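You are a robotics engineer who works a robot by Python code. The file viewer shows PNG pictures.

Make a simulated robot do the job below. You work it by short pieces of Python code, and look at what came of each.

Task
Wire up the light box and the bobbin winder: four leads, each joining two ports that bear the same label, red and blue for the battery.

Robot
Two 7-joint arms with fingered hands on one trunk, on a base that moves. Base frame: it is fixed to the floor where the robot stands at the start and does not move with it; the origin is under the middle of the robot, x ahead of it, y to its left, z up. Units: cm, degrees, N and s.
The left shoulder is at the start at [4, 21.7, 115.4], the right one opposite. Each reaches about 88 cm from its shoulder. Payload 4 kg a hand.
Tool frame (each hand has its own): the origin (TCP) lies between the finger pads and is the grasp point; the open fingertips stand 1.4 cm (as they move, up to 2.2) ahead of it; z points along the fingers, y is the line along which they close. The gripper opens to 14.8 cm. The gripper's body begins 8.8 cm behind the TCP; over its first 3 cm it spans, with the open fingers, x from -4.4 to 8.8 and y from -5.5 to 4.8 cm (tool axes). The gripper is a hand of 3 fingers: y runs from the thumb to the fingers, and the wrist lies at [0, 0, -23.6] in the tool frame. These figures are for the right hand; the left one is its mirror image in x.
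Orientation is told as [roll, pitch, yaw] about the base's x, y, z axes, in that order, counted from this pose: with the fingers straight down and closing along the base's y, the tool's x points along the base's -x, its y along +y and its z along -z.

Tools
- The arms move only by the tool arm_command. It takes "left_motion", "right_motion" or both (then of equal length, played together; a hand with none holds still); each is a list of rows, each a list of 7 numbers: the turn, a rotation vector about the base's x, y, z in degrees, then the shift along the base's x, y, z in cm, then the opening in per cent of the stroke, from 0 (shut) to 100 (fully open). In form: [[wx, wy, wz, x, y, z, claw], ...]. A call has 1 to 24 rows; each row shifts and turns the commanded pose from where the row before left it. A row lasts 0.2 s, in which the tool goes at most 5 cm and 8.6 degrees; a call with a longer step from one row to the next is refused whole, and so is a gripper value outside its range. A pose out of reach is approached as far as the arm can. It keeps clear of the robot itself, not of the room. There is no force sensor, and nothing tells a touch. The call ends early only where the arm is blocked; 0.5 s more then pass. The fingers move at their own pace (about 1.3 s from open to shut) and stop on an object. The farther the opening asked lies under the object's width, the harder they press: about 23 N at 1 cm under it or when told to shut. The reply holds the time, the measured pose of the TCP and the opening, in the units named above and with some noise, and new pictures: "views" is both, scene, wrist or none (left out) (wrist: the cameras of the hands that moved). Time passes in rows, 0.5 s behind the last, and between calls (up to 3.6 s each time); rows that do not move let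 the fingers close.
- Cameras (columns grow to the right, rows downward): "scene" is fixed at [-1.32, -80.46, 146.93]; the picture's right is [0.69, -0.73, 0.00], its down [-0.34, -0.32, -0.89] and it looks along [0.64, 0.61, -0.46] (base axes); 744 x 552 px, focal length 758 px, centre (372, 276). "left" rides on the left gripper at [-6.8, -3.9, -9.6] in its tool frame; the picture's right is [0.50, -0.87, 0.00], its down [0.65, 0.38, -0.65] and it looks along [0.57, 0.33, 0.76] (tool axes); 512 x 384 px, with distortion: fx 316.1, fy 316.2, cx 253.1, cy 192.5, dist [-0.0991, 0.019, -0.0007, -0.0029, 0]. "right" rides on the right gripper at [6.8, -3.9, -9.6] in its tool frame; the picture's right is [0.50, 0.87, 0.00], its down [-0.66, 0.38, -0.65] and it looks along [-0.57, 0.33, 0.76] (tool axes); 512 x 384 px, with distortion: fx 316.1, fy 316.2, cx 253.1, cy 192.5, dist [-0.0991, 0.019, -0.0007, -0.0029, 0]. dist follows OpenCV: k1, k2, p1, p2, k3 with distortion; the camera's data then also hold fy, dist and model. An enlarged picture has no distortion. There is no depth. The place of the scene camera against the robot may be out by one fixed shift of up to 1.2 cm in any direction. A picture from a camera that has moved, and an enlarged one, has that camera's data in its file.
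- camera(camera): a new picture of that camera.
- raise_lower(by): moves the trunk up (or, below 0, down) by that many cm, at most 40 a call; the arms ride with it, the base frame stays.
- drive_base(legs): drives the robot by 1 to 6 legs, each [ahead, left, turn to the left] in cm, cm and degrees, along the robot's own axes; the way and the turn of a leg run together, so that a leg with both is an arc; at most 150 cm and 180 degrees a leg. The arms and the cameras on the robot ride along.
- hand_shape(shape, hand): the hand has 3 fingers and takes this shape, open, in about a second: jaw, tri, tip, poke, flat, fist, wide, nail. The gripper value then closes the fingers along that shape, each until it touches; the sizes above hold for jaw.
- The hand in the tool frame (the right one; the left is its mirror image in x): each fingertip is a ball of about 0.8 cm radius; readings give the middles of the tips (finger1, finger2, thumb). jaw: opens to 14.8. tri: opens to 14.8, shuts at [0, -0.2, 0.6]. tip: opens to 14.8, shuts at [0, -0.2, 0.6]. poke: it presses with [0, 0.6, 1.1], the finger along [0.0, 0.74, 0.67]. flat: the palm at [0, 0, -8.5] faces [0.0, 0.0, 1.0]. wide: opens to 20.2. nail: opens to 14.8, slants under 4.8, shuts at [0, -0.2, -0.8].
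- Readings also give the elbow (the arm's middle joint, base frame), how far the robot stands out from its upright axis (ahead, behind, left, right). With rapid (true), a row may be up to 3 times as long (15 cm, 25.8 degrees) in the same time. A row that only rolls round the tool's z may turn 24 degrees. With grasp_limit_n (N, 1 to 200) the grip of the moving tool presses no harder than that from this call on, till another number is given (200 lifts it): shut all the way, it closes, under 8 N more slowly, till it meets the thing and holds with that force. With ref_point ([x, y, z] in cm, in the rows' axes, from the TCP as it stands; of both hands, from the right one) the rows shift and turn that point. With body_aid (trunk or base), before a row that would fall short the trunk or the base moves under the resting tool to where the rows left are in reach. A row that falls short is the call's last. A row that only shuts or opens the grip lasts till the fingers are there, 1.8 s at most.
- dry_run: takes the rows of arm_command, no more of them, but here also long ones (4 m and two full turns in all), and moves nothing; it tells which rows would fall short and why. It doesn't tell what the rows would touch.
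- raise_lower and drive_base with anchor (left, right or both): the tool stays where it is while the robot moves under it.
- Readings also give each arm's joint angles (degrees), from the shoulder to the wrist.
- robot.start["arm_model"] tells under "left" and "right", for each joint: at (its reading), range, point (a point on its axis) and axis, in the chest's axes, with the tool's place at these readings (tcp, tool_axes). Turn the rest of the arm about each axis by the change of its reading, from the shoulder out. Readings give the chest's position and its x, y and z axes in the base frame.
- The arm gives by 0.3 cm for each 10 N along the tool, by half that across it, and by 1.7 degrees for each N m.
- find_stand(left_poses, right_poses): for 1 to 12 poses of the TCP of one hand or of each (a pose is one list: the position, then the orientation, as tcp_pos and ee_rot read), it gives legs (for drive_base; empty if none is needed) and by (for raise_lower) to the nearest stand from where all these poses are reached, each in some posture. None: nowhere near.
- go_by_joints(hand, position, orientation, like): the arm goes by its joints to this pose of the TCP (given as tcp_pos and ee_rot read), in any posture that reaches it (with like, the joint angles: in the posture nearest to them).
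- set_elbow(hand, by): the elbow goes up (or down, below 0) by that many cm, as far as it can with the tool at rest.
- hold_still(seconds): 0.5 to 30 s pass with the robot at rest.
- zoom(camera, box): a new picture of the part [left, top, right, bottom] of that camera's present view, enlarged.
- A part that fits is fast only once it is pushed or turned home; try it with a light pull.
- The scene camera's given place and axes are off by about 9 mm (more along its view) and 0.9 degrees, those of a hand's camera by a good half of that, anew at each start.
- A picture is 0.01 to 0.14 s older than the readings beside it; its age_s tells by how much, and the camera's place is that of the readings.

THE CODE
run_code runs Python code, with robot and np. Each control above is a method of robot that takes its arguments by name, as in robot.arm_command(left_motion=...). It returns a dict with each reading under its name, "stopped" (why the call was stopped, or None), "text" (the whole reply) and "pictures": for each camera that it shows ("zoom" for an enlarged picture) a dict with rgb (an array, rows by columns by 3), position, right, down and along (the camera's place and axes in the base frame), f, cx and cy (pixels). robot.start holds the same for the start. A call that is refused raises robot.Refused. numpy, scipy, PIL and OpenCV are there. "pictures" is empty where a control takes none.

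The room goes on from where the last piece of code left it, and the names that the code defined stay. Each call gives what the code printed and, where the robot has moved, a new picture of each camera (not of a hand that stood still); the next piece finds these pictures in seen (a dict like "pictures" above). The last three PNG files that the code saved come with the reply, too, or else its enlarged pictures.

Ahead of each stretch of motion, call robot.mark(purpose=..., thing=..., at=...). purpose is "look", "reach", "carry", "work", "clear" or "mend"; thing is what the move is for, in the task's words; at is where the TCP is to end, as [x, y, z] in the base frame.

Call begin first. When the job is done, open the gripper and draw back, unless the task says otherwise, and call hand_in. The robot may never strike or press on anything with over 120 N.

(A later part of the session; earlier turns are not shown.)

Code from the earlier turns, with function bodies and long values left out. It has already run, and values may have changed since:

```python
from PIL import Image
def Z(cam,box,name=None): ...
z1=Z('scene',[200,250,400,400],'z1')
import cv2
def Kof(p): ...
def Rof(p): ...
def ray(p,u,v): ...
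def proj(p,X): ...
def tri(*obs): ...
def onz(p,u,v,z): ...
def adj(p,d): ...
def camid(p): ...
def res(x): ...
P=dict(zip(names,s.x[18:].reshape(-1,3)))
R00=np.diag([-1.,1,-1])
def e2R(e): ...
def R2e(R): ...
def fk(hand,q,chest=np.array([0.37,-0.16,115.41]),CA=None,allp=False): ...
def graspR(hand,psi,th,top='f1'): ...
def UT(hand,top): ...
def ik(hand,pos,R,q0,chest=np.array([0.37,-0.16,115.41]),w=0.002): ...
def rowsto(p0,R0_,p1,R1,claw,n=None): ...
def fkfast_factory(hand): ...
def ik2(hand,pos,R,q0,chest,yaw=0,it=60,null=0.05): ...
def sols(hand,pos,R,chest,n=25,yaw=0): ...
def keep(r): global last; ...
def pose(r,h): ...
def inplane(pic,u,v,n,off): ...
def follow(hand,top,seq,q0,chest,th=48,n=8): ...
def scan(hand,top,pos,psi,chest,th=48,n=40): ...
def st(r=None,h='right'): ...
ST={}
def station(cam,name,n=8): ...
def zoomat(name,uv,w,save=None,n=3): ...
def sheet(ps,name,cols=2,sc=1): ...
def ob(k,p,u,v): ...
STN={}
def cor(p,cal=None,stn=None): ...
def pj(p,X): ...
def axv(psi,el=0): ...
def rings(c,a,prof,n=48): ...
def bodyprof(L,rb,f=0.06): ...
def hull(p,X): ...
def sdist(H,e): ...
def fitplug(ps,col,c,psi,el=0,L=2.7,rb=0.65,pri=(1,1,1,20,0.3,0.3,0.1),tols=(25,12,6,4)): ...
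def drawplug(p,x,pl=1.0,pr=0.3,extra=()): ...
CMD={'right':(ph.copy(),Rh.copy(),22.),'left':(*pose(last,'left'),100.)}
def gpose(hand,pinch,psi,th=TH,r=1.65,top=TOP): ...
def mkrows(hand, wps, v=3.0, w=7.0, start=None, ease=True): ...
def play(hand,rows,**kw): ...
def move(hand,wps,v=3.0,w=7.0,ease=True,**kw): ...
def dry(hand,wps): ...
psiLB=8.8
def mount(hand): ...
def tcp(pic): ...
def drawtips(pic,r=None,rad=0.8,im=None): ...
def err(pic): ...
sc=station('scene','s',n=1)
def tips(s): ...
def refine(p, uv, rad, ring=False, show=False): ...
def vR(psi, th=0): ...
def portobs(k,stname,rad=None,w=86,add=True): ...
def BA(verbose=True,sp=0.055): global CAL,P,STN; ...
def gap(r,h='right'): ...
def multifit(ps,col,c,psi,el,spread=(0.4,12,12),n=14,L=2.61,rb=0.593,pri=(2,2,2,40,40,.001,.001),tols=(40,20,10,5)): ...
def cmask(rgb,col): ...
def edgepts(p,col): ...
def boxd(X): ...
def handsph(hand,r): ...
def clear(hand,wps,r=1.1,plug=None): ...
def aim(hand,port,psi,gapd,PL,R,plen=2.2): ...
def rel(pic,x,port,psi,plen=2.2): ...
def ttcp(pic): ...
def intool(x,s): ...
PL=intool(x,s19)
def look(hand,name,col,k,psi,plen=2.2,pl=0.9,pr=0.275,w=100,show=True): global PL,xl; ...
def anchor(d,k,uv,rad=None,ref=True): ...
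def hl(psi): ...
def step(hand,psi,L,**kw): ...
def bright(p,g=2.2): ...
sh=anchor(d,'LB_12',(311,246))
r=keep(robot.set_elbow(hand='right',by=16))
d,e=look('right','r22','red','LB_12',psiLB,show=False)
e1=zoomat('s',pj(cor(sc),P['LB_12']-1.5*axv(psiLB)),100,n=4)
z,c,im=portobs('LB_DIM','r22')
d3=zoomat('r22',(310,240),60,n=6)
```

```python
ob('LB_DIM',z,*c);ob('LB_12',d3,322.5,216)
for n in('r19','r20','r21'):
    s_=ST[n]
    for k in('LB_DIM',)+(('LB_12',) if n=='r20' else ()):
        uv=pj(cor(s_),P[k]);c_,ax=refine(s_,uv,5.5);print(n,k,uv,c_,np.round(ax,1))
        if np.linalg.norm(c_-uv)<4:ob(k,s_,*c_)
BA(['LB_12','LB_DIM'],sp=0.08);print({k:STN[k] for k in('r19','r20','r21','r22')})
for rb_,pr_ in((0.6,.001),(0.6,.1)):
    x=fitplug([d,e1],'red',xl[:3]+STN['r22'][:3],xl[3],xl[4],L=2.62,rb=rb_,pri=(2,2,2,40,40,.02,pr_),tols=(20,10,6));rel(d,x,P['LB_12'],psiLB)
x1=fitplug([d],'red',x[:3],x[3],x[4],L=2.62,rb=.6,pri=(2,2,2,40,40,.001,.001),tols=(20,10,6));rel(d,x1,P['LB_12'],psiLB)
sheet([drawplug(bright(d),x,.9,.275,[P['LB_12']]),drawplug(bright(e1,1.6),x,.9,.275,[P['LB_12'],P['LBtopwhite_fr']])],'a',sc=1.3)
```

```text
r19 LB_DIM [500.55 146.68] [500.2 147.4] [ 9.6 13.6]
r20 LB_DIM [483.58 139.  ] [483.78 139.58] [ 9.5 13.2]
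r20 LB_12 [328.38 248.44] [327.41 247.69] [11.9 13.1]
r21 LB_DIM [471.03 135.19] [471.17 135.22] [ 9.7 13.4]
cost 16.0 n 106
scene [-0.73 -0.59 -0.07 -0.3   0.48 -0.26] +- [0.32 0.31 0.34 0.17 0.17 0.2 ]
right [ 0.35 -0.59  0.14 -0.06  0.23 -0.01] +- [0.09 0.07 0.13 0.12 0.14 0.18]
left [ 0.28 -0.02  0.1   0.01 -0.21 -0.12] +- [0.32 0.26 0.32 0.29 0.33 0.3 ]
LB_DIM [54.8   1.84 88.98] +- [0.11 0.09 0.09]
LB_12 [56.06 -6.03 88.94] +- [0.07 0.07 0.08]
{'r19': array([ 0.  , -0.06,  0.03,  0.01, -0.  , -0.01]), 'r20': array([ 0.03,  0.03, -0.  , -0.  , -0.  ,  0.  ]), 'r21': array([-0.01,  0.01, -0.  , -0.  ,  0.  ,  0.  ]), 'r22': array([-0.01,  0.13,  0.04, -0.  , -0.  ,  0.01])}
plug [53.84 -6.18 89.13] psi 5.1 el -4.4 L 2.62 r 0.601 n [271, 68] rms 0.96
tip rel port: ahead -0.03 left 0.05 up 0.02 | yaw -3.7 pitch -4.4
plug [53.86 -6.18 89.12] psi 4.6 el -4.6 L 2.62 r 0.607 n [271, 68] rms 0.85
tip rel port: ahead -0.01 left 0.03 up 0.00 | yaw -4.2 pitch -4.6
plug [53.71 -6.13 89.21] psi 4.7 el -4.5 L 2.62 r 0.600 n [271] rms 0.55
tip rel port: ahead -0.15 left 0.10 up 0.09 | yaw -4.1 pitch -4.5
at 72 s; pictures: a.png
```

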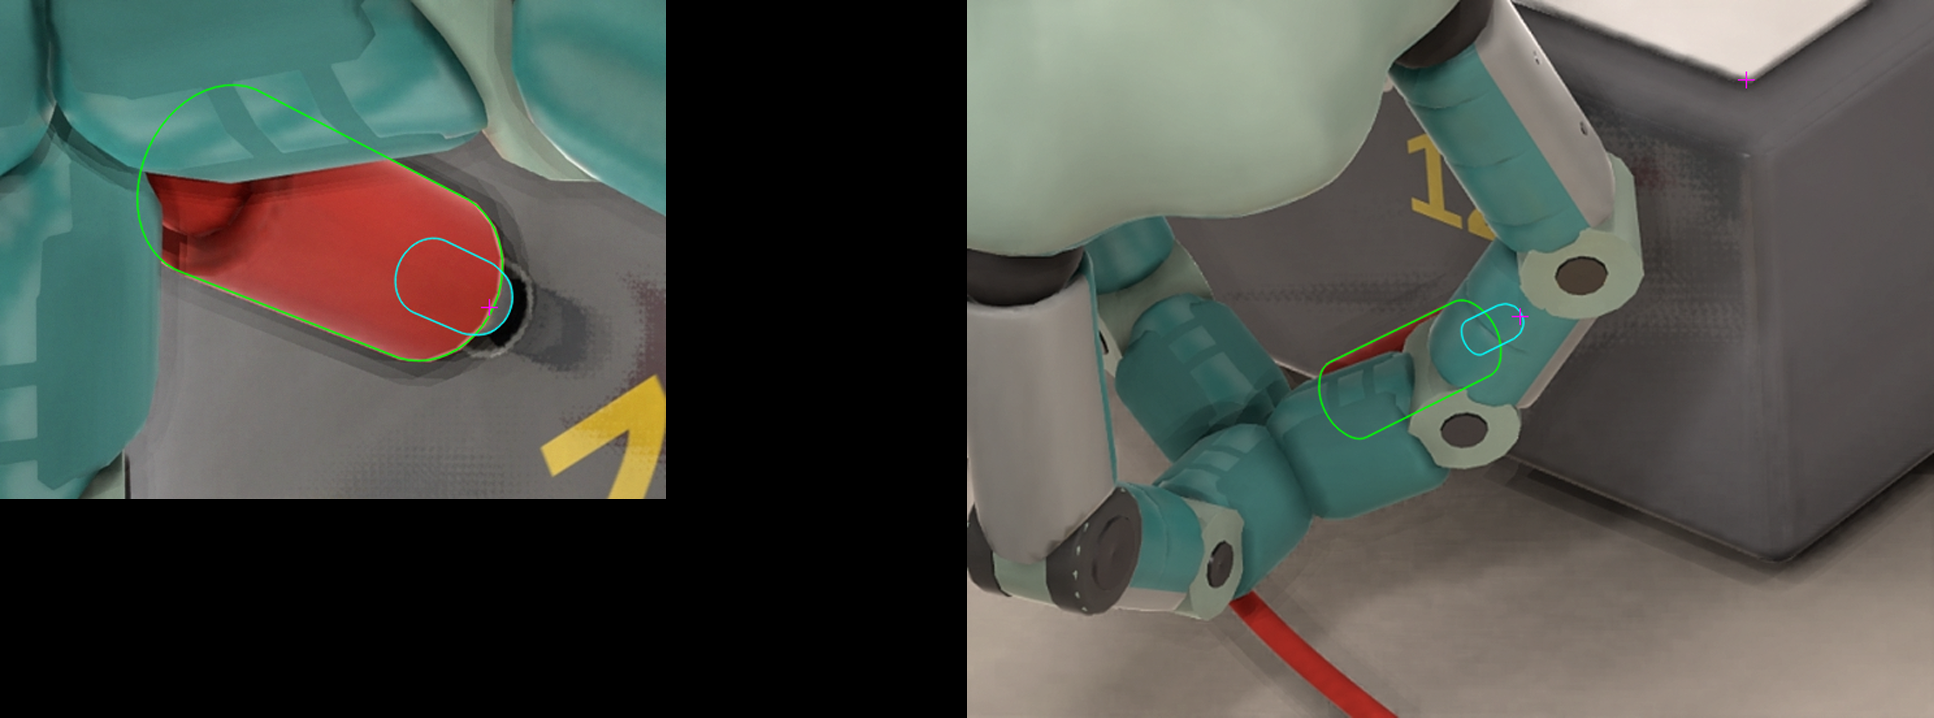

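```python
RB=0.611
def look(hand,name,col,k,psi,plen=2.2,pl=0.9,pr=0.275,w=100,show=True,other=None):
    global PL,xl
    s=station(hand,name,n=1)
    if other:
        uv=pj(cor(s),P[other]);z=zoomat(name,uv,86,n=1);anchor(z,other,pj(cor(z),P[other]),rad=0.24*z['f']/np.linalg.norm(P[other]-s['position'])*1.15)
    p,R=ttcp(s);a=R@PL[1];c=p+R@PL[0]
    d=zoomat(name,pj(cor(s),c+0.7*a),w,n=2)
    xl=multifit([d],col,c,np.degrees(np.arctan2(a[1],a[0])),np.degrees(np.arcsin(a[2])),L=2.62,rb=RB,n=4,spread=(.2,6,6))
    PL=intool(xl,s);e=rel(d,xl,P[k],psi,plen);print('tcp-cmd',p-CMD[hand][0])
    if show:
        e1=zoomat('s',pj(cor(sc),P[k]-1.5*axv(psi)),100,n=3)
        sheet([drawplug(bright(d,1.8),xl,pl,pr,[P[k]]),drawplug(bright(e1,1.5),xl,pl,pr,[P[k]])],'a',sc=1.3)
    return d,e
robot.mark(purpose='work',thing='red lead plug into light box 12 V',at=(CMD['right'][0]+1.2*axv(psiLB)).round(1).tolist())
step('right',psiLB,[(0.2,-0.03,0),(0.2,-0.05,-0.05),(0.25,-0.1,-0.12)]);gap(last)
d,e=look('right','r23','red','LB_12',psiLB,other='LB_DIM')
```

```text
t 73.0 stopped None [51.63, -6.47, 88.43] [14.0, 0.2, -68.2] w 0.0 [[0.93, 0.56, -0.65], [-0.84, 0.4, -0.87], [-0.06, -0.51, -0.72]] q [108.1, 20.4, -123.1, 106.1, 102.8, -62.3, 81.0] el [37.78, -31.9, 124.89] chest [0.5, 0.0, 115.46]
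  meas-cmd [-0.13  0.1  -0.06] [0.19 0.07 0.  ]
t 73.0 w 0.0 [[0.93, 0.56, -0.65], [-0.84, 0.4, -0.87], [-0.06, -0.51, -0.72]] gaps f1f2 1.79 f1t 1.46 f2t 1.21 z 88.43
r23 pos [43.38 -2.69 96.81] sd [0. 0. 0.] rot sd [0. 0. 0.]
anchor [273.4 199.6] [0.01 0.07 0.05]
best 260 [54.2  -6.21 89.07  6.1  -2.59  2.62  0.61]
tool: centre [-0.58  2.66  0.03] axis [-0.27  0.92  0.27] tail [ 0.05  0.51 -0.61] pin tip [-1.17  4.69  0.63]
tip rel port: ahead 0.33 left 0.00 up 0.03 | yaw -2.7 pitch -2.6
tcp-cmd [-0.18 -0.06 -0.04]
at 73 s; pictures: scene, right, a.png
```

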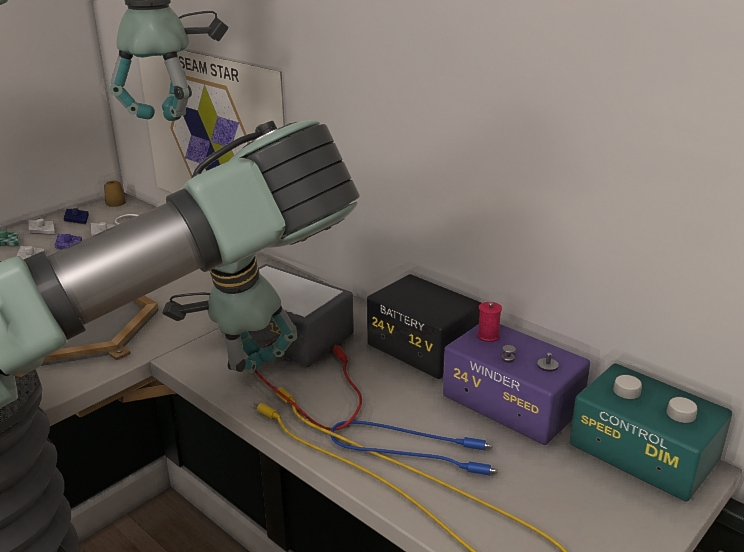

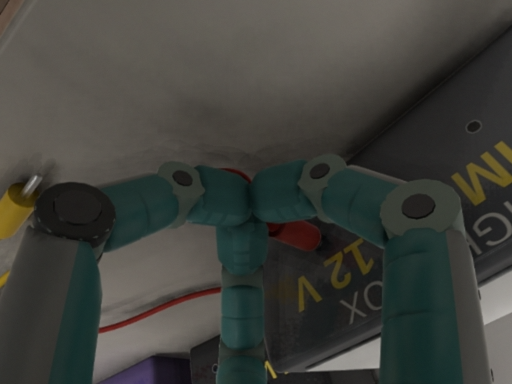

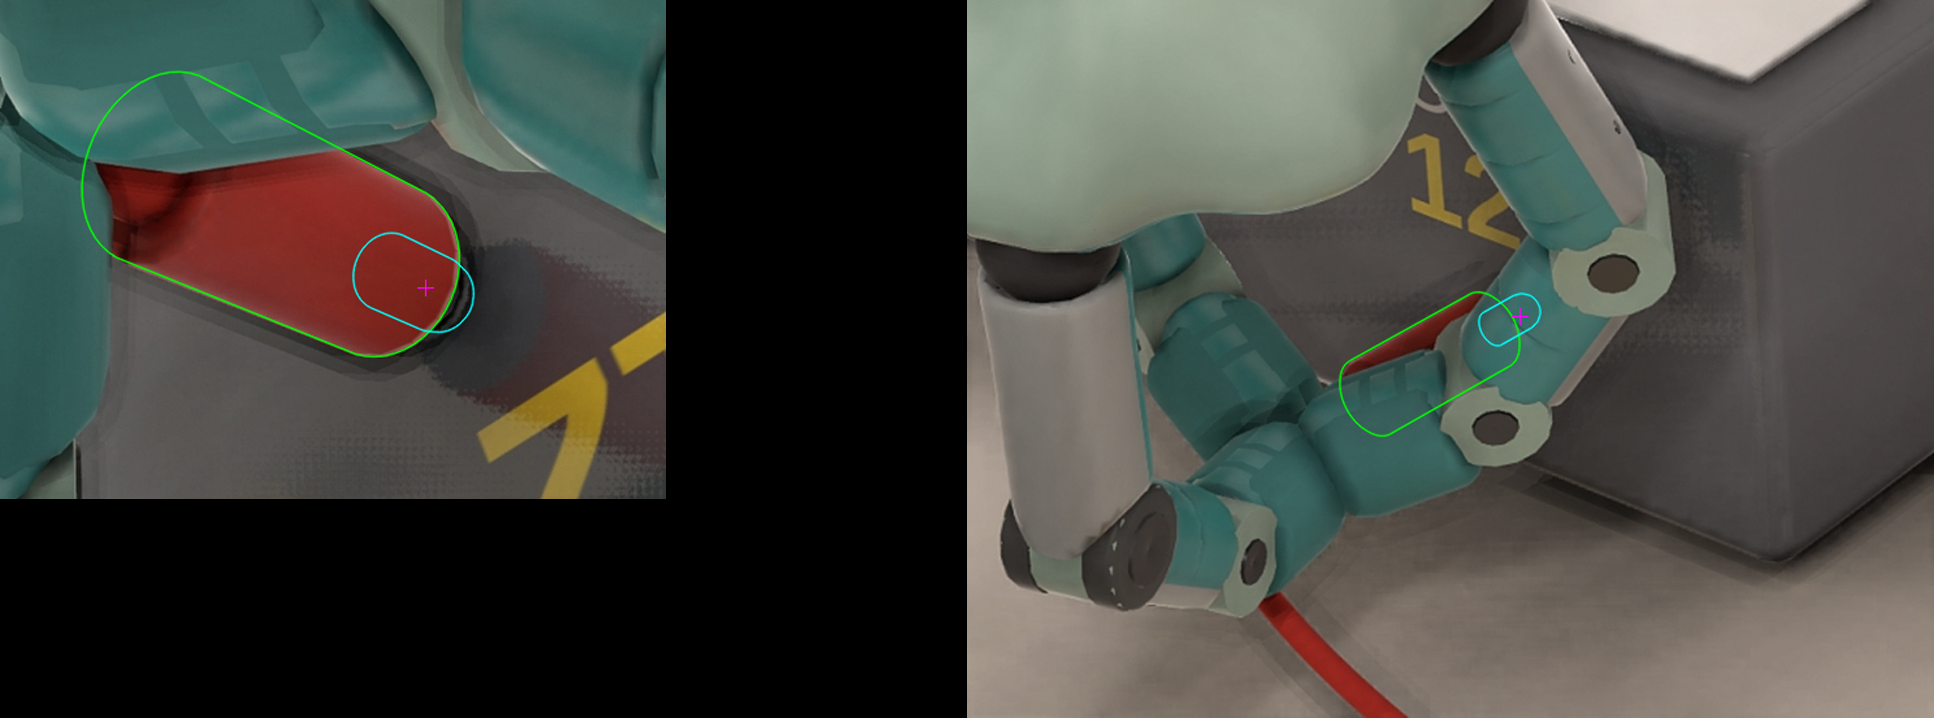

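```python
step('right',psiLB,[(0.3,-0.05,-0.07),(0.3,-0.05,-0.07),(0.3,0,0)]);gap(last)
d,e=look('right','r24','red','LB_12',psiLB,other='LB_DIM')
```

```text
t 74.1 stopped None [52.33, -6.5, 88.28] [13.8, 0.2, -68.2] w 0.0 [[0.93, 0.56, -0.65], [-0.76, 0.36, -0.85], [-0.06, -0.51, -0.72]] q [107.4, 20.2, -122.8, 104.1, 103.8, -62.4, 79.0] el [37.9, -31.89, 124.65] chest [0.45, -0.01, 115.46]
  meas-cmd [-0.34  0.03 -0.07] [0.11 0.26 0.  ]
t 74.1 w 0.0 [[0.93, 0.56, -0.65], [-0.76, 0.36, -0.85], [-0.06, -0.51, -0.72]] gaps f1f2 1.71 f1t 1.46 f2t 1.12 z 88.28
r24 pos [44.18 -2.67 96.67] sd [0. 0. 0.] rot sd [0. 0. 0.]
anchor [264.8 232.1] [-0.11  0.2  -0.06]
best 265 [54.73 -6.13 88.85  6.02  0.31  2.62  0.61]
tool: centre [-0.6   2.52 -0.06] axis [-0.27  0.94  0.22] tail [ 0.03  0.34 -0.58] pin tip [-1.2   4.58  0.43]
tip rel port: ahead 0.86 left -0.00 up -0.08 | yaw -2.8 pitch 0.3
tcp-cmd [-0.42  0.06 -0.17]
at 74 s; pictures: scene, right, a.png
```

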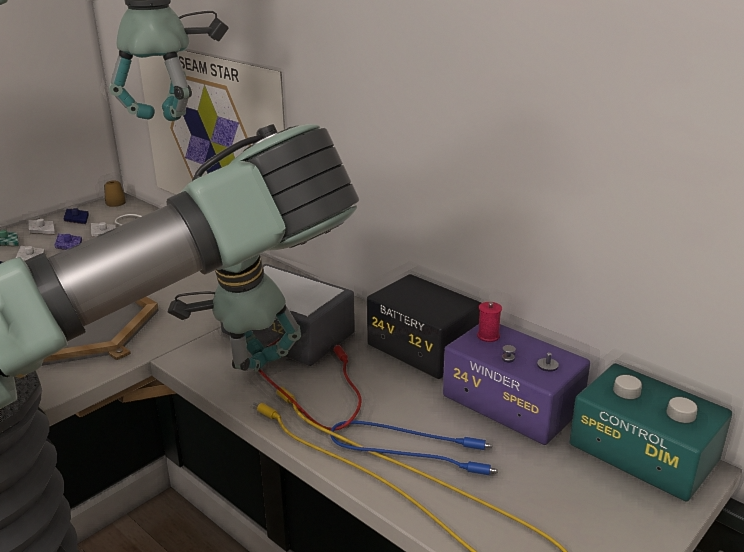

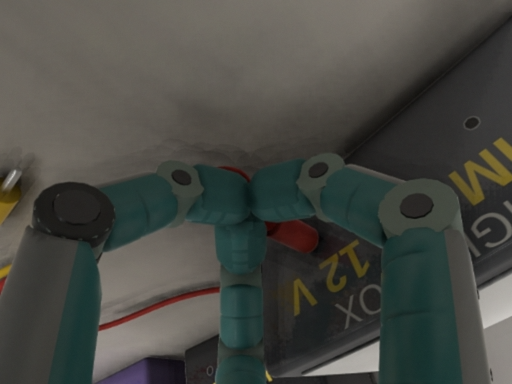

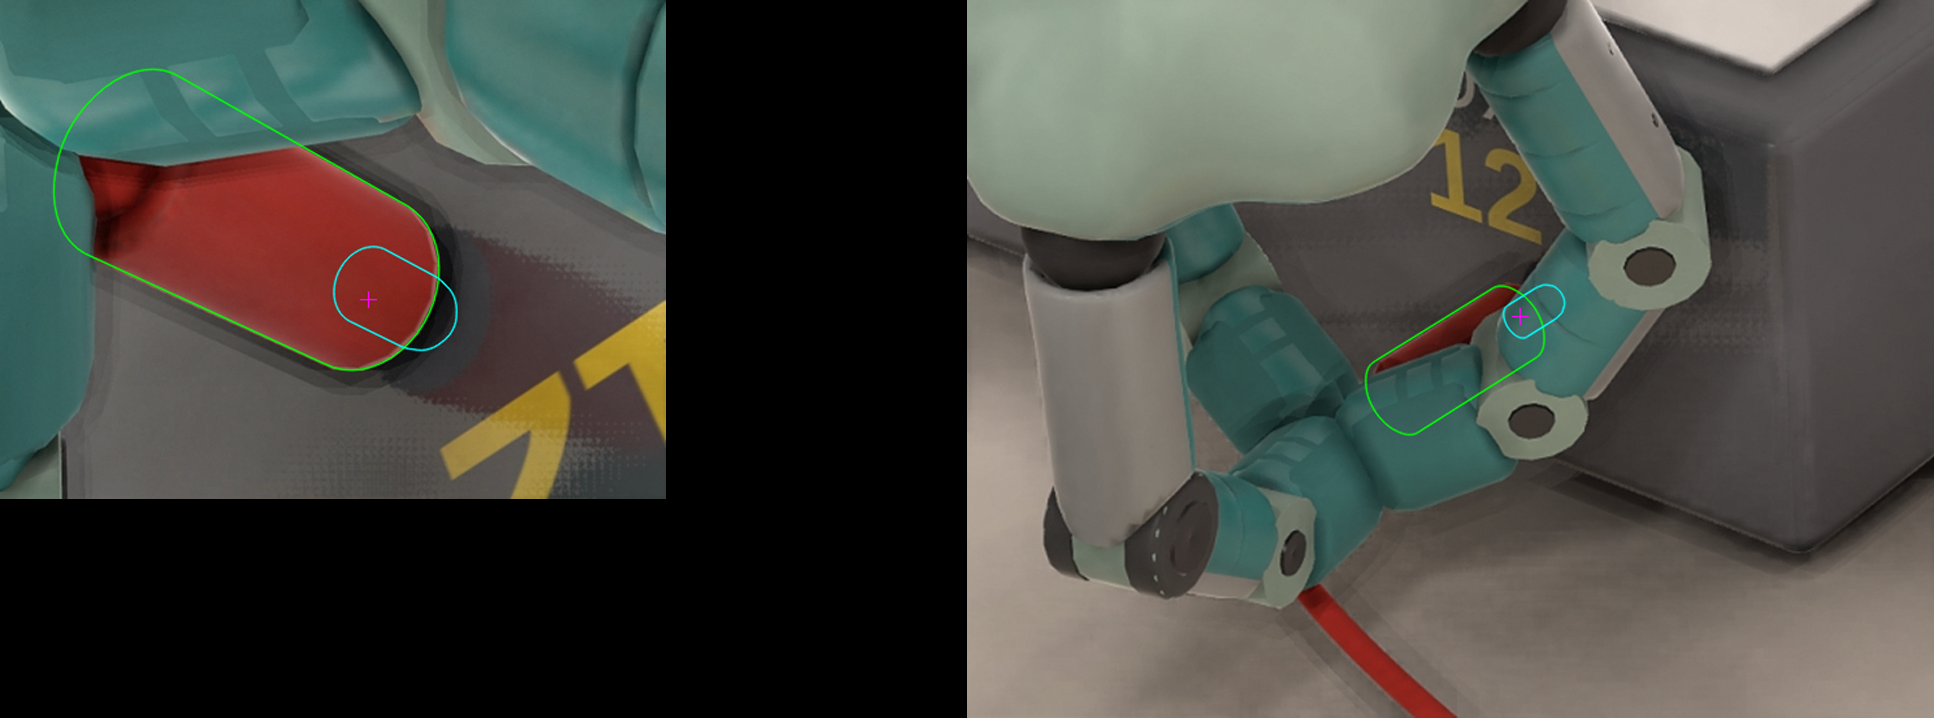

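```python
def labmask(rgb):
    f=rgb.astype(np.float32)+6;s=f.sum(2)
    y=np.clip((((f[...,0]+f[...,1])/2-f[...,2])/s*3-0.25)/0.35,0,1)*np.clip((f[...,1]/f[...,0]-0.6)/0.15,0,1)
    return y.astype(np.float32)
def occl(rgb):
    f=cv2.GaussianBlur(rgb,(0,0),1).astype(np.float32)+4
    return ((cmask(rgb,'teal')>0.35)&(f[...,1]>=f[...,2]*0.93))
def facegrid(port,psi,l0,l1,z0,z1,res=0.03):
    h,l,u=hl(psi);a=np.arange(l1,l0,-res);b=np.arange(z1,z0,-res);A,B=np.meshgrid(a,b)
    return np.array(port)+A[...,None]*l+B[...,None]*u
def ortho(pic,G,img=None):
    q=cor(pic);uv=pj(q,G.reshape(-1,3)).reshape(*G.shape[:2],2).astype(np.float32)
    return cv2.remap(pic['rgb'] if img is None else img,uv[...,0],uv[...,1],cv2.INTER_CUBIC)
STN.pop('r24',None)
G=facegrid(P['LB_12'],psiLB,-3.5,11.5,-1.5,4)
zz=zoomat('r24',(400,215),230,n=3)
sheet([ortho(z1,G),bright({'rgb':ortho(ST['r19'],G)},1.6),bright({'rgb':ortho(ST['r23'],G)},1.6),bright({'rgb':ortho(zz,G)},1.6)],'a',cols=2,sc=1.5)
e2=zoomat('s',(285,315),160,n=3)
Image.fromarray(e2['rgb']).save('b.png')
```

```text
at 74 s; pictures: a.png, b.png
```

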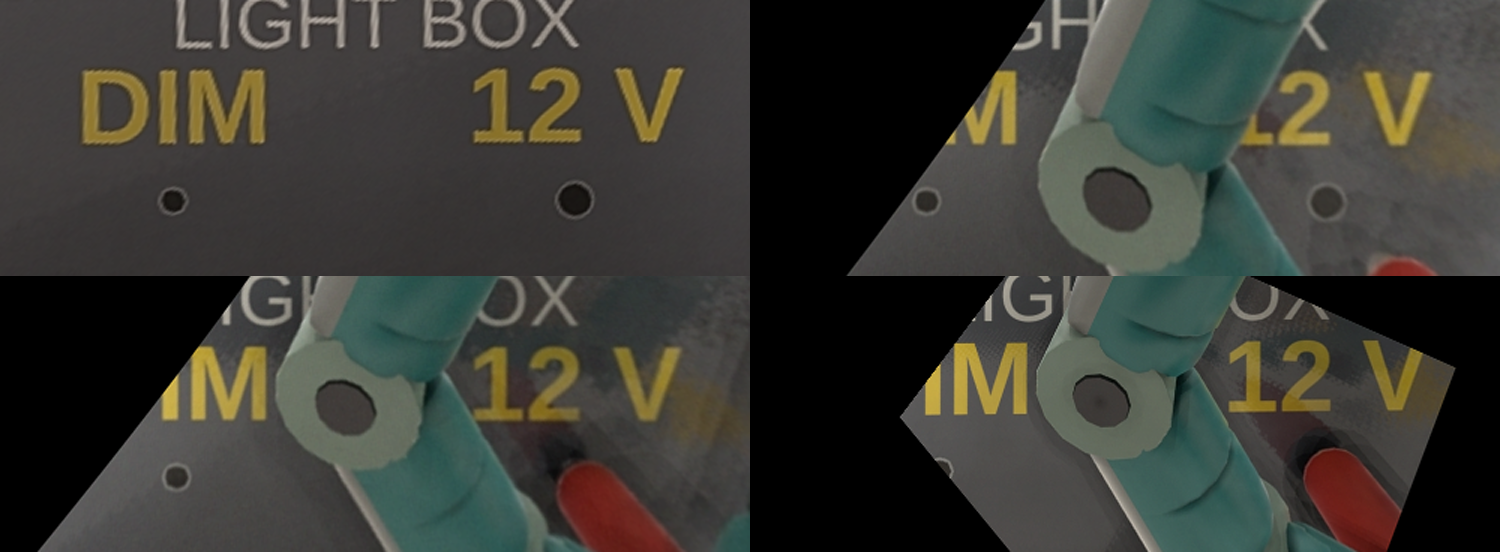

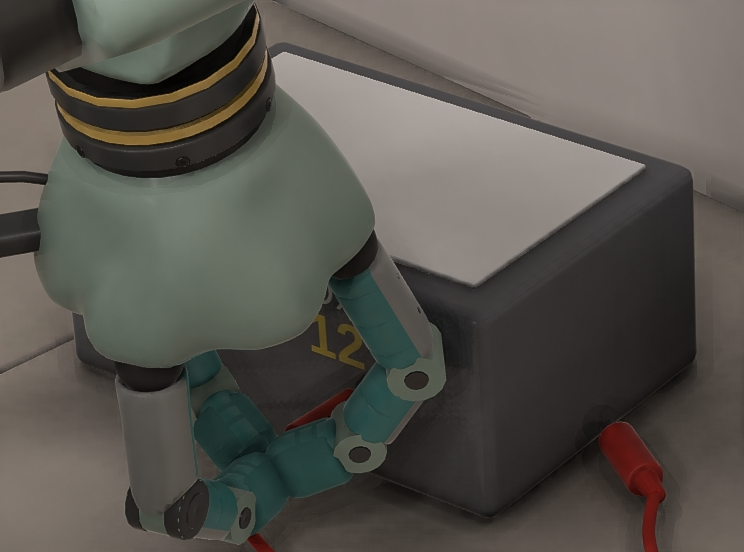

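```python
TPL={}
def mktpl(name,pic,ref,psi,l0,l1,ports):
    G=facegrid(P[ref],psi,l0,l1,0.8,3.0,0.04);rgb=ortho(pic,G);m=labmask(rgb)
    h,l,u=hl(psi);loc=(G-P[ref])@np.c_[h,l,u]
    TPL[name]=dict(m=m,loc=loc,ports={k:(P[k]-P[ref])@np.c_[h,l,u]*[0,1,1] for k in ports},pose=np.r_[P[ref],psi],rgb=rgb)
def reg(name,pics,pri=(1,1,1,3),update=True,init=None,show=False):
    T=TPL[name];x0=T['pose'].copy() if init is None else np.array(init,float);x=x0.copy()
    data=[]
    for p in pics:
        f=p['rgb'].astype(np.float32)
        oc=cv2.dilate((occl(p['rgb'])|(cmask(p['rgb'],'red')>1.6)&(labmask(p['rgb'])<.2)&(name!='W')|((f[...,1]>f[...,0]*1.03)&(f[...,1]>f[...,2]*1.03))).astype(np.uint8),np.ones((7,7),np.uint8)) if name!='C' else np.zeros(f.shape[:2],np.uint8)
        data.append((cor(p),labmask(p['rgb']),1-oc.astype(np.float32)))
    def warp(x,q,img):
        W=T['loc']@np.array(hl(x[3]))+x[:3];uv=pj(q,W.reshape(-1,3)).reshape(*W.shape[:2],2).astype(np.float32)
        return cv2.remap(img,uv[...,0],uv[...,1],cv2.INTER_LINEAR)
    for sg in(8,4,2,1.2):
        Vs=[warp(x,q,v)>0.99 for q,m,v in data];Vs=[cv2.erode(v.astype(np.uint8),np.ones((3,3),np.uint8)).astype(np.float32) for v in Vs]
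        def f(dx):
            o=[(cv2.GaussianBlur((warp(x+dx,q,m)-T['m'])*V,(0,0),sg))[::2,::2].ravel() for (q,m,v),V in zip(data,Vs)]
            return np.concatenate(o+[(x+dx-x0)/np.array(pri)*0.15])
        dx=np.zeros(4)
        for it in range(8):
            r0=f(dx);J=np.array([(f(dx+e)-f(dx-e))/(2*np.abs(e).max()) for e in np.diag([.02,.02,.02,.2])]).T
            s=-np.linalg.lstsq(J,r0,rcond=None)[0];dx+=s
            if np.abs(s/[1,1,1,10]).max()<0.002:break
        x=x+dx
    out={k:x[:3]+v@np.array(hl(x[3])) for k,v in T['ports'].items()}
    print('reg',name,x,'moved',x-T['pose'],'rms %.3f'%np.sqrt(np.mean(r0**2)),'seen %.2f'%np.mean([(V*T['m']).sum()/T['m'].sum() for V in Vs]))
    if show:
        q,m,v=data[0];Image.fromarray(cv2.resize((np.dstack([warp(x,q,m),T['m'],0.3*Vs[0]])*255).astype(np.uint8),None,fx=3,fy=3)).save('b.png')
    if update:T['pose']=x
    return x,out
P0={k:v.copy() for k,v in P.items()}
mktpl('LB',z1,'LB_12',psiLB,-3,10.5,['LB_12','LB_DIM'])
for n in('r19','r22','r23'):
    STN.pop(n,None) if n=='r23' else None
    reg('LB',[ST[n]],update=False)
xb,o=reg('LB',[ST['r24'],zz],update=False,show=True)
x=fitplug([d],'red',xl[:3]+[.11,-.2,.06],xl[3],xl[4],L=2.62,rb=RB,pri=(2,2,2,40,40,.001,.001),tols=(30,20,10,5));rel(d,x,o['LB_12'],xb[3])
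```

```text
reg LB [56.19 -6.04 88.82  7.92] moved [ 0.13 -0.01 -0.12 -0.88] rms 0.041 seen 0.47
reg LB [56.21 -6.05 88.82  8.17] moved [ 0.14 -0.02 -0.12 -0.63] rms 0.062 seen 0.63
reg LB [56.15 -6.11 88.79  8.15] moved [ 0.09 -0.08 -0.15 -0.65] rms 0.068 seen 0.59
reg LB [56.52 -6.2  88.83  9.12] moved [ 0.46 -0.17 -0.11  0.32] rms 0.070 seen 0.58
plug [54.84 -6.33 88.91] psi 6.0 el 0.3 L 2.62 r 0.611 n [290] rms 0.67
tip rel port: ahead 0.52 left 0.02 up 0.09 | yaw -3.1 pitch 0.3
at 74 s; pictures: b.png
```

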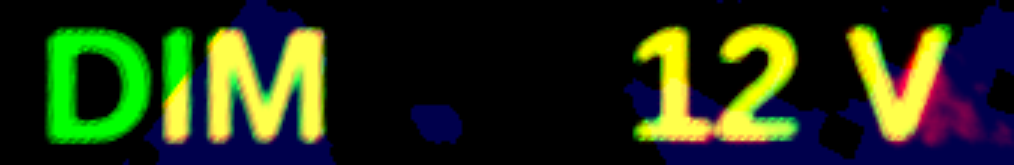

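```python
CMD['left']=(np.array(last['left_tcp_pos']),e2R([0.2,0.1,0.1]),15.)
pb=np.array([60.5,1.5,93.1])
wp=[(np.array([59.5,4,103]),R00,15),(pb+[0,0,2],R00,15)]
dry('left',wp+[(pb,R00,15)])
robot.mark(purpose='work',thing='steady the light box',at=pb.tolist())
rows=mkrows('left',wp,v=3.5)+[[0,0,0,0,0,-0.8,15],[0,0,0,0,0,-0.7,15],[0,0,0,0,0,-0.5,15]]
play('left',rows)
```

```text
every row is in reach
left fingertips at the last pose, as now bent (base frame): [[62.1, 2.3, 93.9], [58.9, 2.3, 93.9], [60.5, -0.5, 93.9]]
t 77.3 stopped None [60.57, 1.33, 93.54] [-0.1, -0.2, -0.1] w 2.3 [[-1.57, 0.94, -0.87], [1.62, 0.91, -0.93], [0.05, -1.97, -0.91]] q [97.9, 4.1, -103.4, 57.1, -107.5, 100.1, -69.4] el [40.64, 21.2, 119.93] chest [0.38, -0.19, 115.35]
  meas-cmd [ 0.07 -0.17  0.44] [-0.1 -0.2 -0.1]
at 77 s; pictures: scene, left
```

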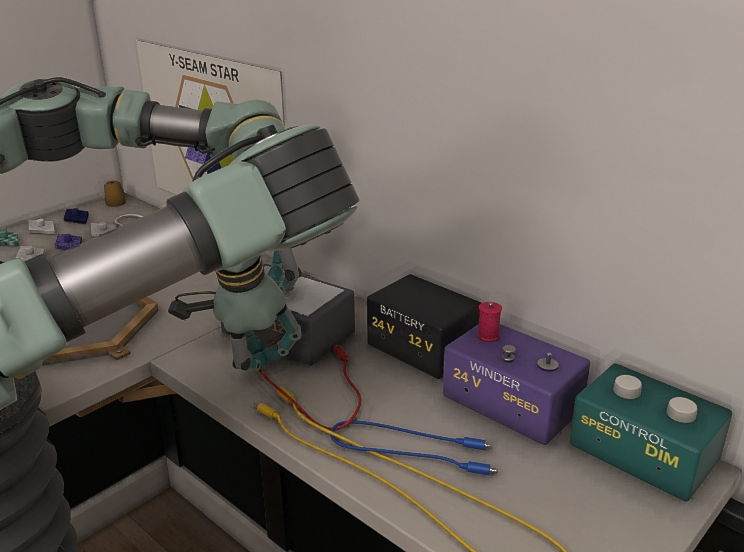

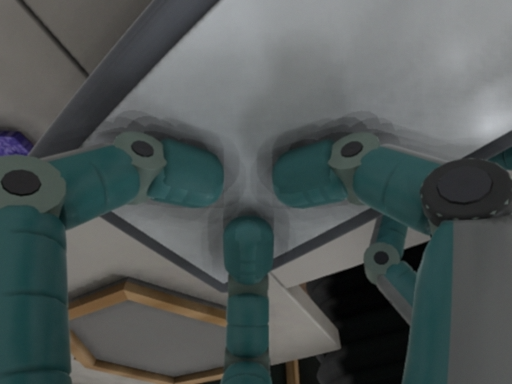

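```python
def labmask(rgb):
    f=rgb.astype(np.float32)+6;s=f.sum(2)
    y=np.clip((((f[...,0]+f[...,1])/2-f[...,2])/s*3-0.45)/0.25,0,1)*np.clip((f[...,1]/f[...,0]-0.6)/0.15,0,1)
    return y.astype(np.float32)
mktpl('LB',z1,'LB_12',psiLB,-3,10.5,['LB_12','LB_DIM'])
for n in('r19','r22'): reg('LB',[ST[n]],update=False)
def look2(hand,name,col,box,k,plen=2.2,pl=0.9,pr=0.275,w=100,show=True,pri=(1,1,1,3),scene=True):
    global PL,xl,dl,xb,port
    s=station(hand,name,n=2)
    xb,o=reg(box,[s],update=False,pri=pri);port=o[k]
    p,R=tcp(s);a=R@PL[1];c=p+R@PL[0]
    dl=zoomat(name,pj(cor(s),c+0.7*a),w,n=2)
    xl=multifit([dl],col,c,np.degrees(np.arctan2(a[1],a[0])),np.degrees(np.arcsin(a[2])),L=2.62,rb=RB,n=4,spread=(.2,6,6))
    PL=intool(xl,s);e=rel(dl,xl,port,xb[3],plen);print('tcp-cmd',p-CMD[hand][0])
    if show:
        ims=[drawplug(bright(dl,1.8),xl,pl,pr,[port])]
        if scene: ims.append(drawplug(bright(zoomat('s',pj(cor(sc),port-1.5*axv(xb[3])),100,n=3),1.5),xl,pl,pr,[port]))
        sheet(ims,'a',sc=1.3)
    return e
robot.mark(purpose='work',thing='red lead plug into light box 12 V',at=(CMD['right'][0]+.5*axv(psiLB)).round(1).tolist())
step('right',psiLB,[(0.25,-0.08,0),(0.25,-0.05,0)]);gap(last)
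e=look2('right','r25','red','LB','LB_12')
```

```text
reg LB [56.2  -6.05 88.83  8.09] moved [ 0.13 -0.01 -0.11 -0.71] rms 0.052 seen 0.49
reg LB [56.21 -6.04 88.82  8.26] moved [ 0.15 -0.01 -0.12 -0.54] rms 0.071 seen 0.65
t 78.4 stopped None [52.88, -6.65, 88.25] [14.1, 0.3, -68.2] w 0.0 [[1.03, 0.56, -0.77], [-0.76, 0.36, -0.85], [-0.06, -0.51, -0.72]] q [107.1, 20.2, -122.6, 102.8, 104.4, -62.5, 77.8] el [38.17, -32.1, 124.56] chest [0.39, -0.2, 115.34]
  meas-cmd [-0.3  -0.07 -0.1 ] [ 0.32  0.02 -0.  ]
t 78.4 w 0.0 [[1.03, 0.56, -0.77], [-0.76, 0.36, -0.85], [-0.06, -0.51, -0.72]] gaps f1f2 1.80 f1t 1.53 f2t 1.12 z 88.25
r25 pos [44.76 -2.82 96.76] sd [0. 0. 0.] rot sd [0. 0. 0.]
reg LB [56.96 -6.25 88.9  11.2 ] moved [ 0.89 -0.22 -0.04  2.4 ] rms 0.061 seen 0.54
best 273 [55.39 -6.4  89.04  7.8  -0.47  2.62  0.61]
tool: centre [-0.49  2.51 -0.08] axis [-0.24  0.94  0.24] tail [ 0.07  0.32 -0.64] pin tip [-1.02  4.58  0.45]
tip rel port: ahead 0.63 left 0.03 up 0.12 | yaw -3.4 pitch -0.5
tcp-cmd [-0.23 -0.25  0.01]
at 78 s; pictures: scene, right, a.png
```

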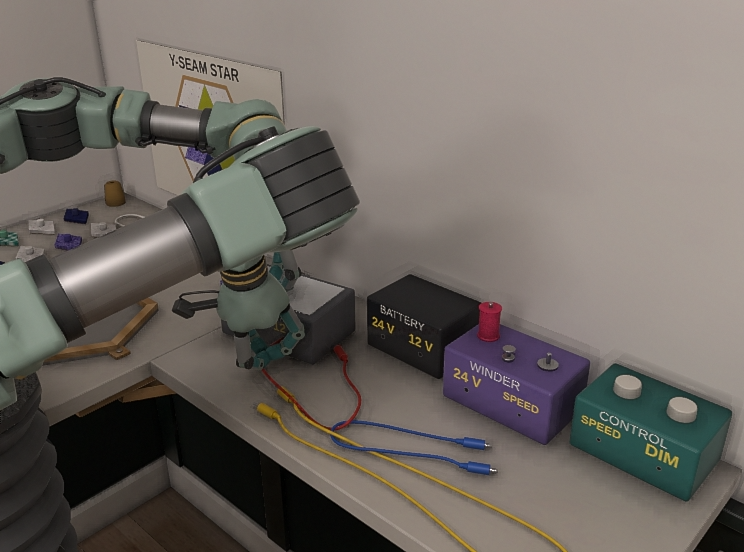

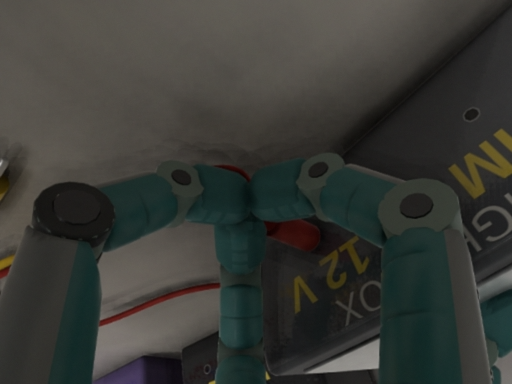

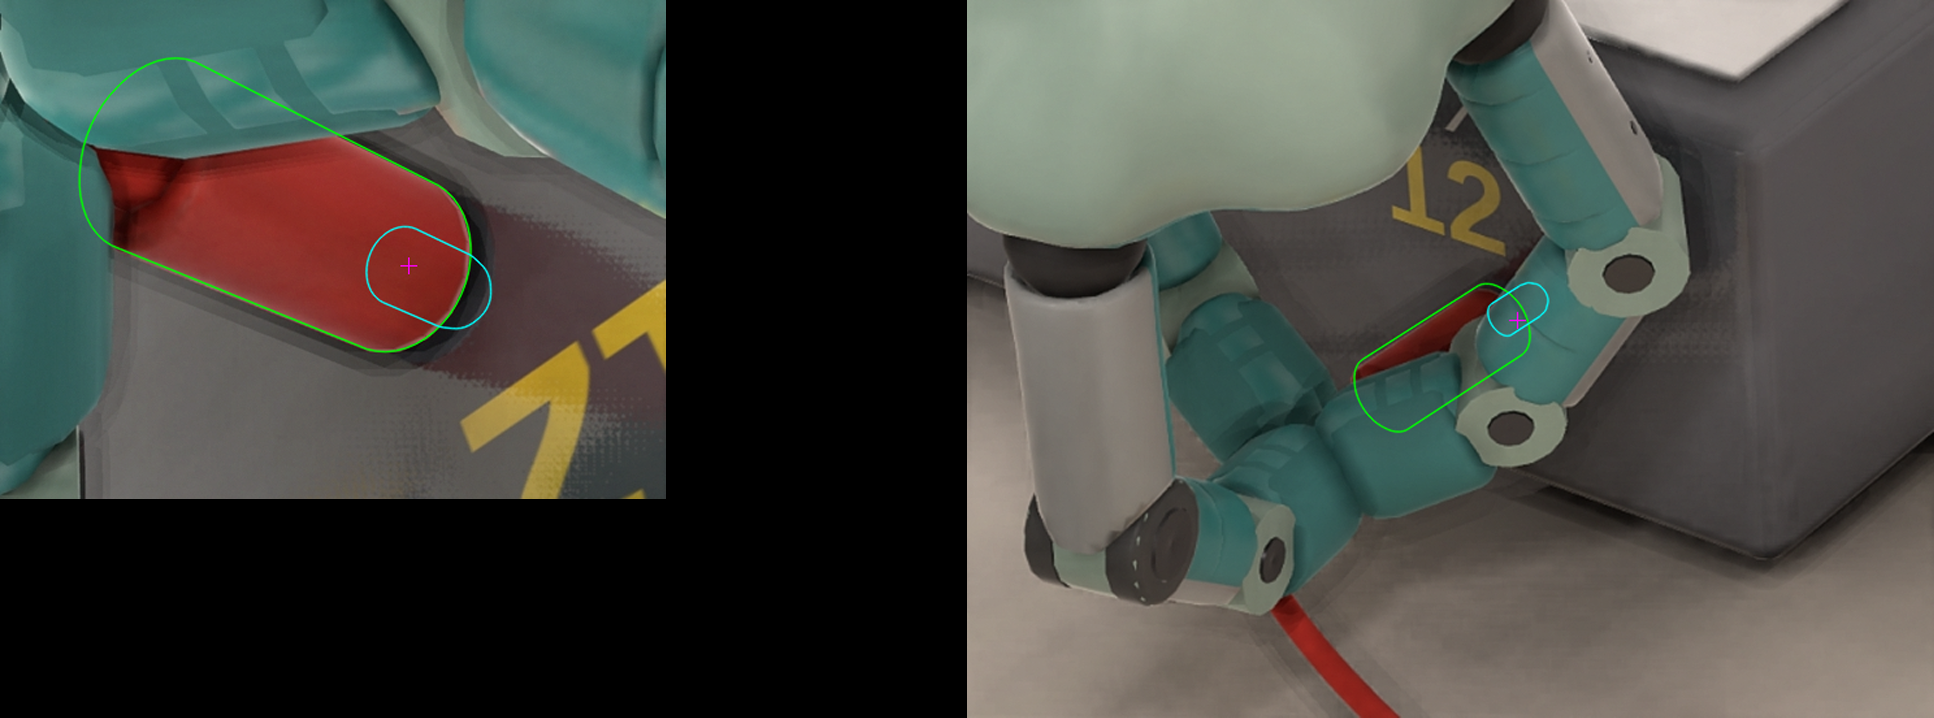

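```python
play('left',[[0,0,0,-0.1,0,-0.3,15],[0,0,0,-0.1,0,-0.3,15]])
step('right',10.5,[(0.25,-0.08,0),(0.25,-0.05,0)]);gap(last);st(last,'left')
TPL['LB']['pose']=xb.copy()
e=look2('right','r26','red','LB','LB_12')
```

```text
t 79.5 stopped None [60.59, 1.25, 93.5] [-0.3, -0.7, 0.1] w 2.35 [[-1.66, 0.83, -0.91], [1.62, 0.91, -0.93], [-0.01, -1.72, -0.93]] q [97.8, 4.2, -103.3, 57.3, -107.6, 99.7, -69.0] el [40.57, 21.36, 119.66] chest [0.35, -0.04, 115.43]
  meas-cmd [ 0.29 -0.25  1.  ] [-0.3 -0.7  0.1]
t 80.6 stopped None [53.19, -6.66, 88.25] [14.0, 0.3, -68.2] w 0.0 [[0.92, 0.66, -0.7], [-0.76, 0.36, -0.85], [-0.06, -0.64, -0.74]] q [106.8, 20.0, -122.4, 101.6, 105.1, -62.7, 76.6] el [38.15, -31.61, 124.34] chest [0.24, -0.06, 115.45]
  meas-cmd [-0.51 -0.04 -0.1 ] [0.28 0.11 0.  ]
t 80.6 w 0.0 [[0.92, 0.66, -0.7], [-0.76, 0.36, -0.85], [-0.06, -0.64, -0.74]] gaps f1f2 1.71 f1t 1.63 f2t 1.23 z 88.25
t 80.6 stopped None [60.59, 1.26, 93.55] [-0.2, -0.7, 0.1] w 2.23 [[-1.64, 0.93, -0.81], [1.62, 0.91, -0.93], [0.02, -1.9, -0.75]] q [97.8, 4.1, -103.3, 57.2, -107.7, 99.7, -69.2] el [40.57, 21.36, 119.66] chest [0.24, -0.06, 115.45]
r26 pos [45.05 -2.86 96.73] sd [0. 0. 0.] rot sd [0. 0. 0.]
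reg LB [56.96 -6.26 88.86 11.38] moved [ 0.   -0.01 -0.05  0.18] rms 0.060 seen 0.53
best 247 [55.6  -6.46 88.92 13.16  5.32  2.62  0.61]
tool: centre [-0.52  2.4  -0.02] axis [-0.15  0.98  0.15] tail [-0.16  0.12 -0.36] pin tip [-0.85  4.55  0.3 ]
tip rel port: ahead 0.81 left 0.14 up 0.27 | yaw 1.8 pitch 5.3
tcp-cmd [-0.45 -0.23 -0.03]
at 81 s; pictures: scene, right, a.png
```

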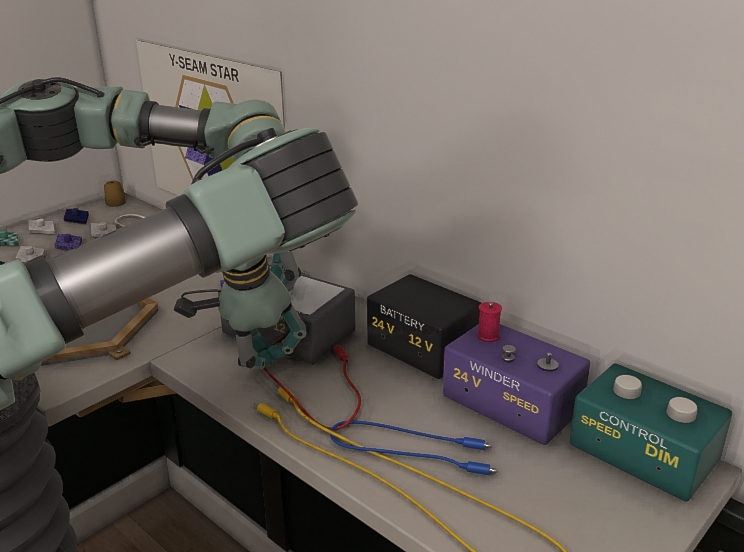

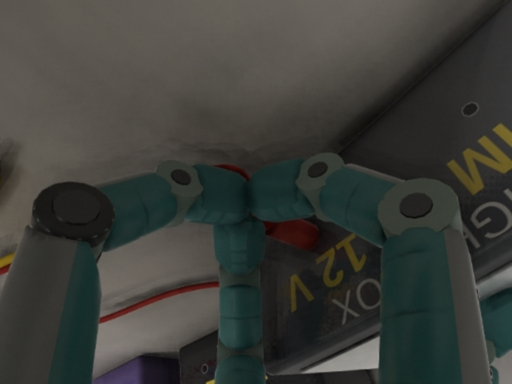

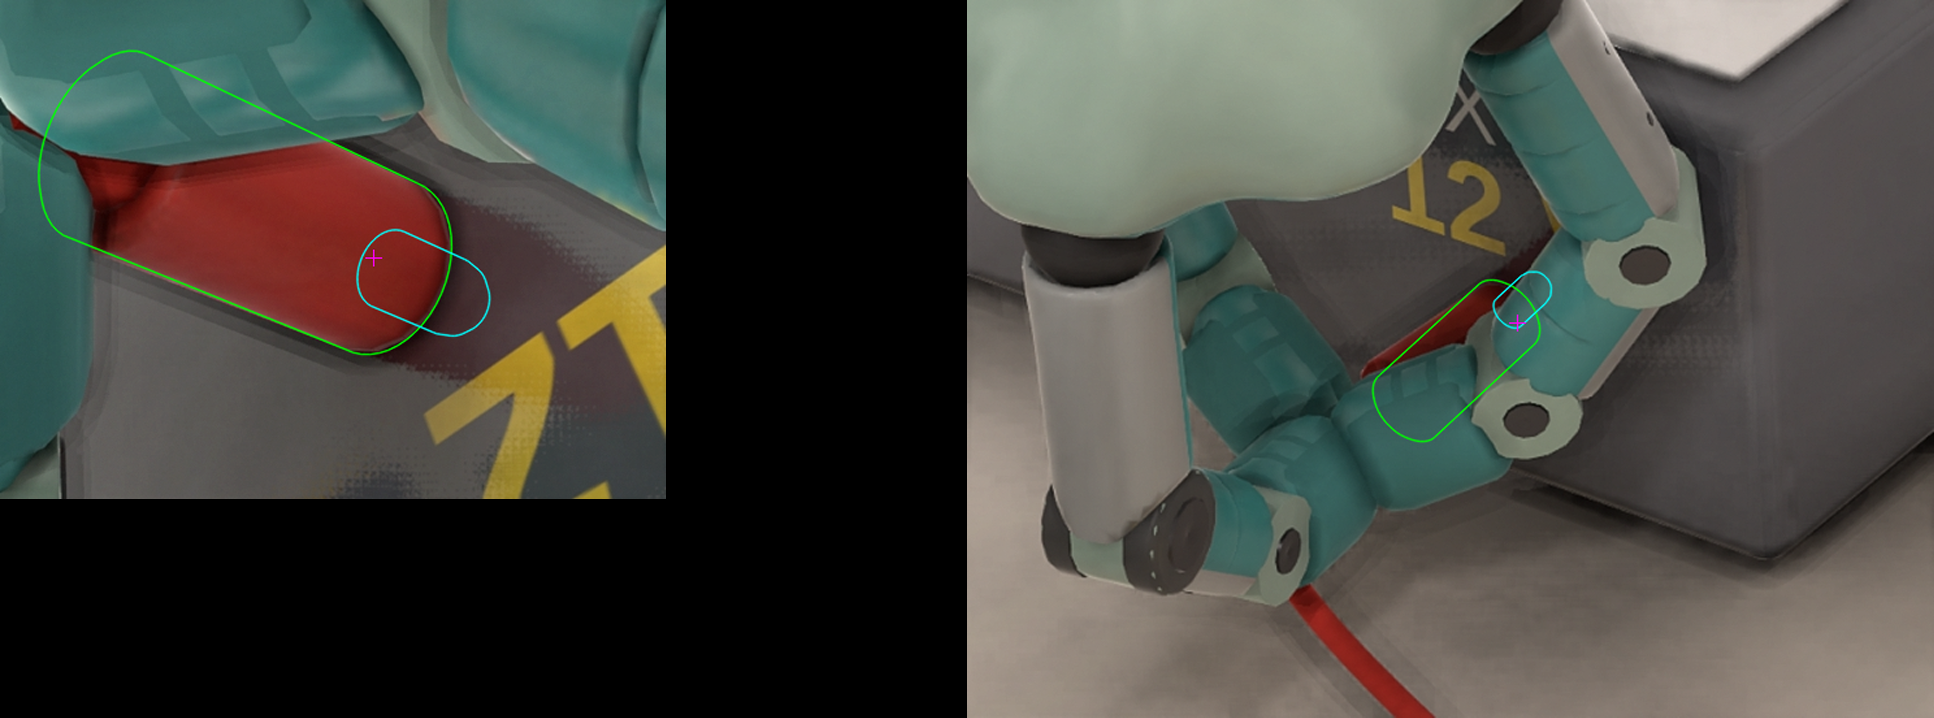

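```python
robot.mark(purpose='work',thing='light pull on red plug',at=(CMD['right'][0]-1.4*axv(11)).round(1).tolist())
step('right',11,[(-0.5,0,0),(-0.5,0,0),(-0.4,0,0)]);gap(last)
e=look2('right','r27','red','LB','LB_12')
```

```text
t 81.9 stopped None [52.45, -6.92, 88.48] [14.1, 0.2, -68.3] w 0.0 [[0.91, 0.8, -0.78], [-0.73, 0.54, -0.74], [0.0, -0.34, -0.69]] q [107.6, 20.7, -122.9, 104.4, 103.3, -62.5, 79.2] el [37.89, -32.11, 124.57] chest [0.45, -0.02, 115.33]
  meas-cmd [ 0.13 -0.03  0.13] [ 0.22 -0.02 -0.1 ]
t 81.9 w 0.0 [[0.91, 0.8, -0.78], [-0.73, 0.54, -0.74], [0.0, -0.34, -0.69]] gaps f1f2 1.66 f1t 1.46 f2t 1.14 z 88.48
r27 pos [44.18 -2.93 96.8 ] sd [0. 0. 0.] rot sd [0. 0. 0.]
reg LB [56.89 -6.18 88.87 11.22] moved [-0.07  0.07 -0.03  0.01] rms 0.071 seen 0.57
best 253 [55.51 -6.35 89.04 10.44  0.23  2.62  0.61]
tool: centre [-0.59  3.14  0.19] axis [-0.2   0.95  0.24] tail [-0.13  0.92 -0.36] pin tip [-1.02  5.23  0.71]
tip rel port: ahead 0.82 left 0.07 up 0.18 | yaw -0.8 pitch 0.2
tcp-cmd [ 0.1  -0.06  0.1 ]
at 82 s; pictures: scene, right, a.png
```

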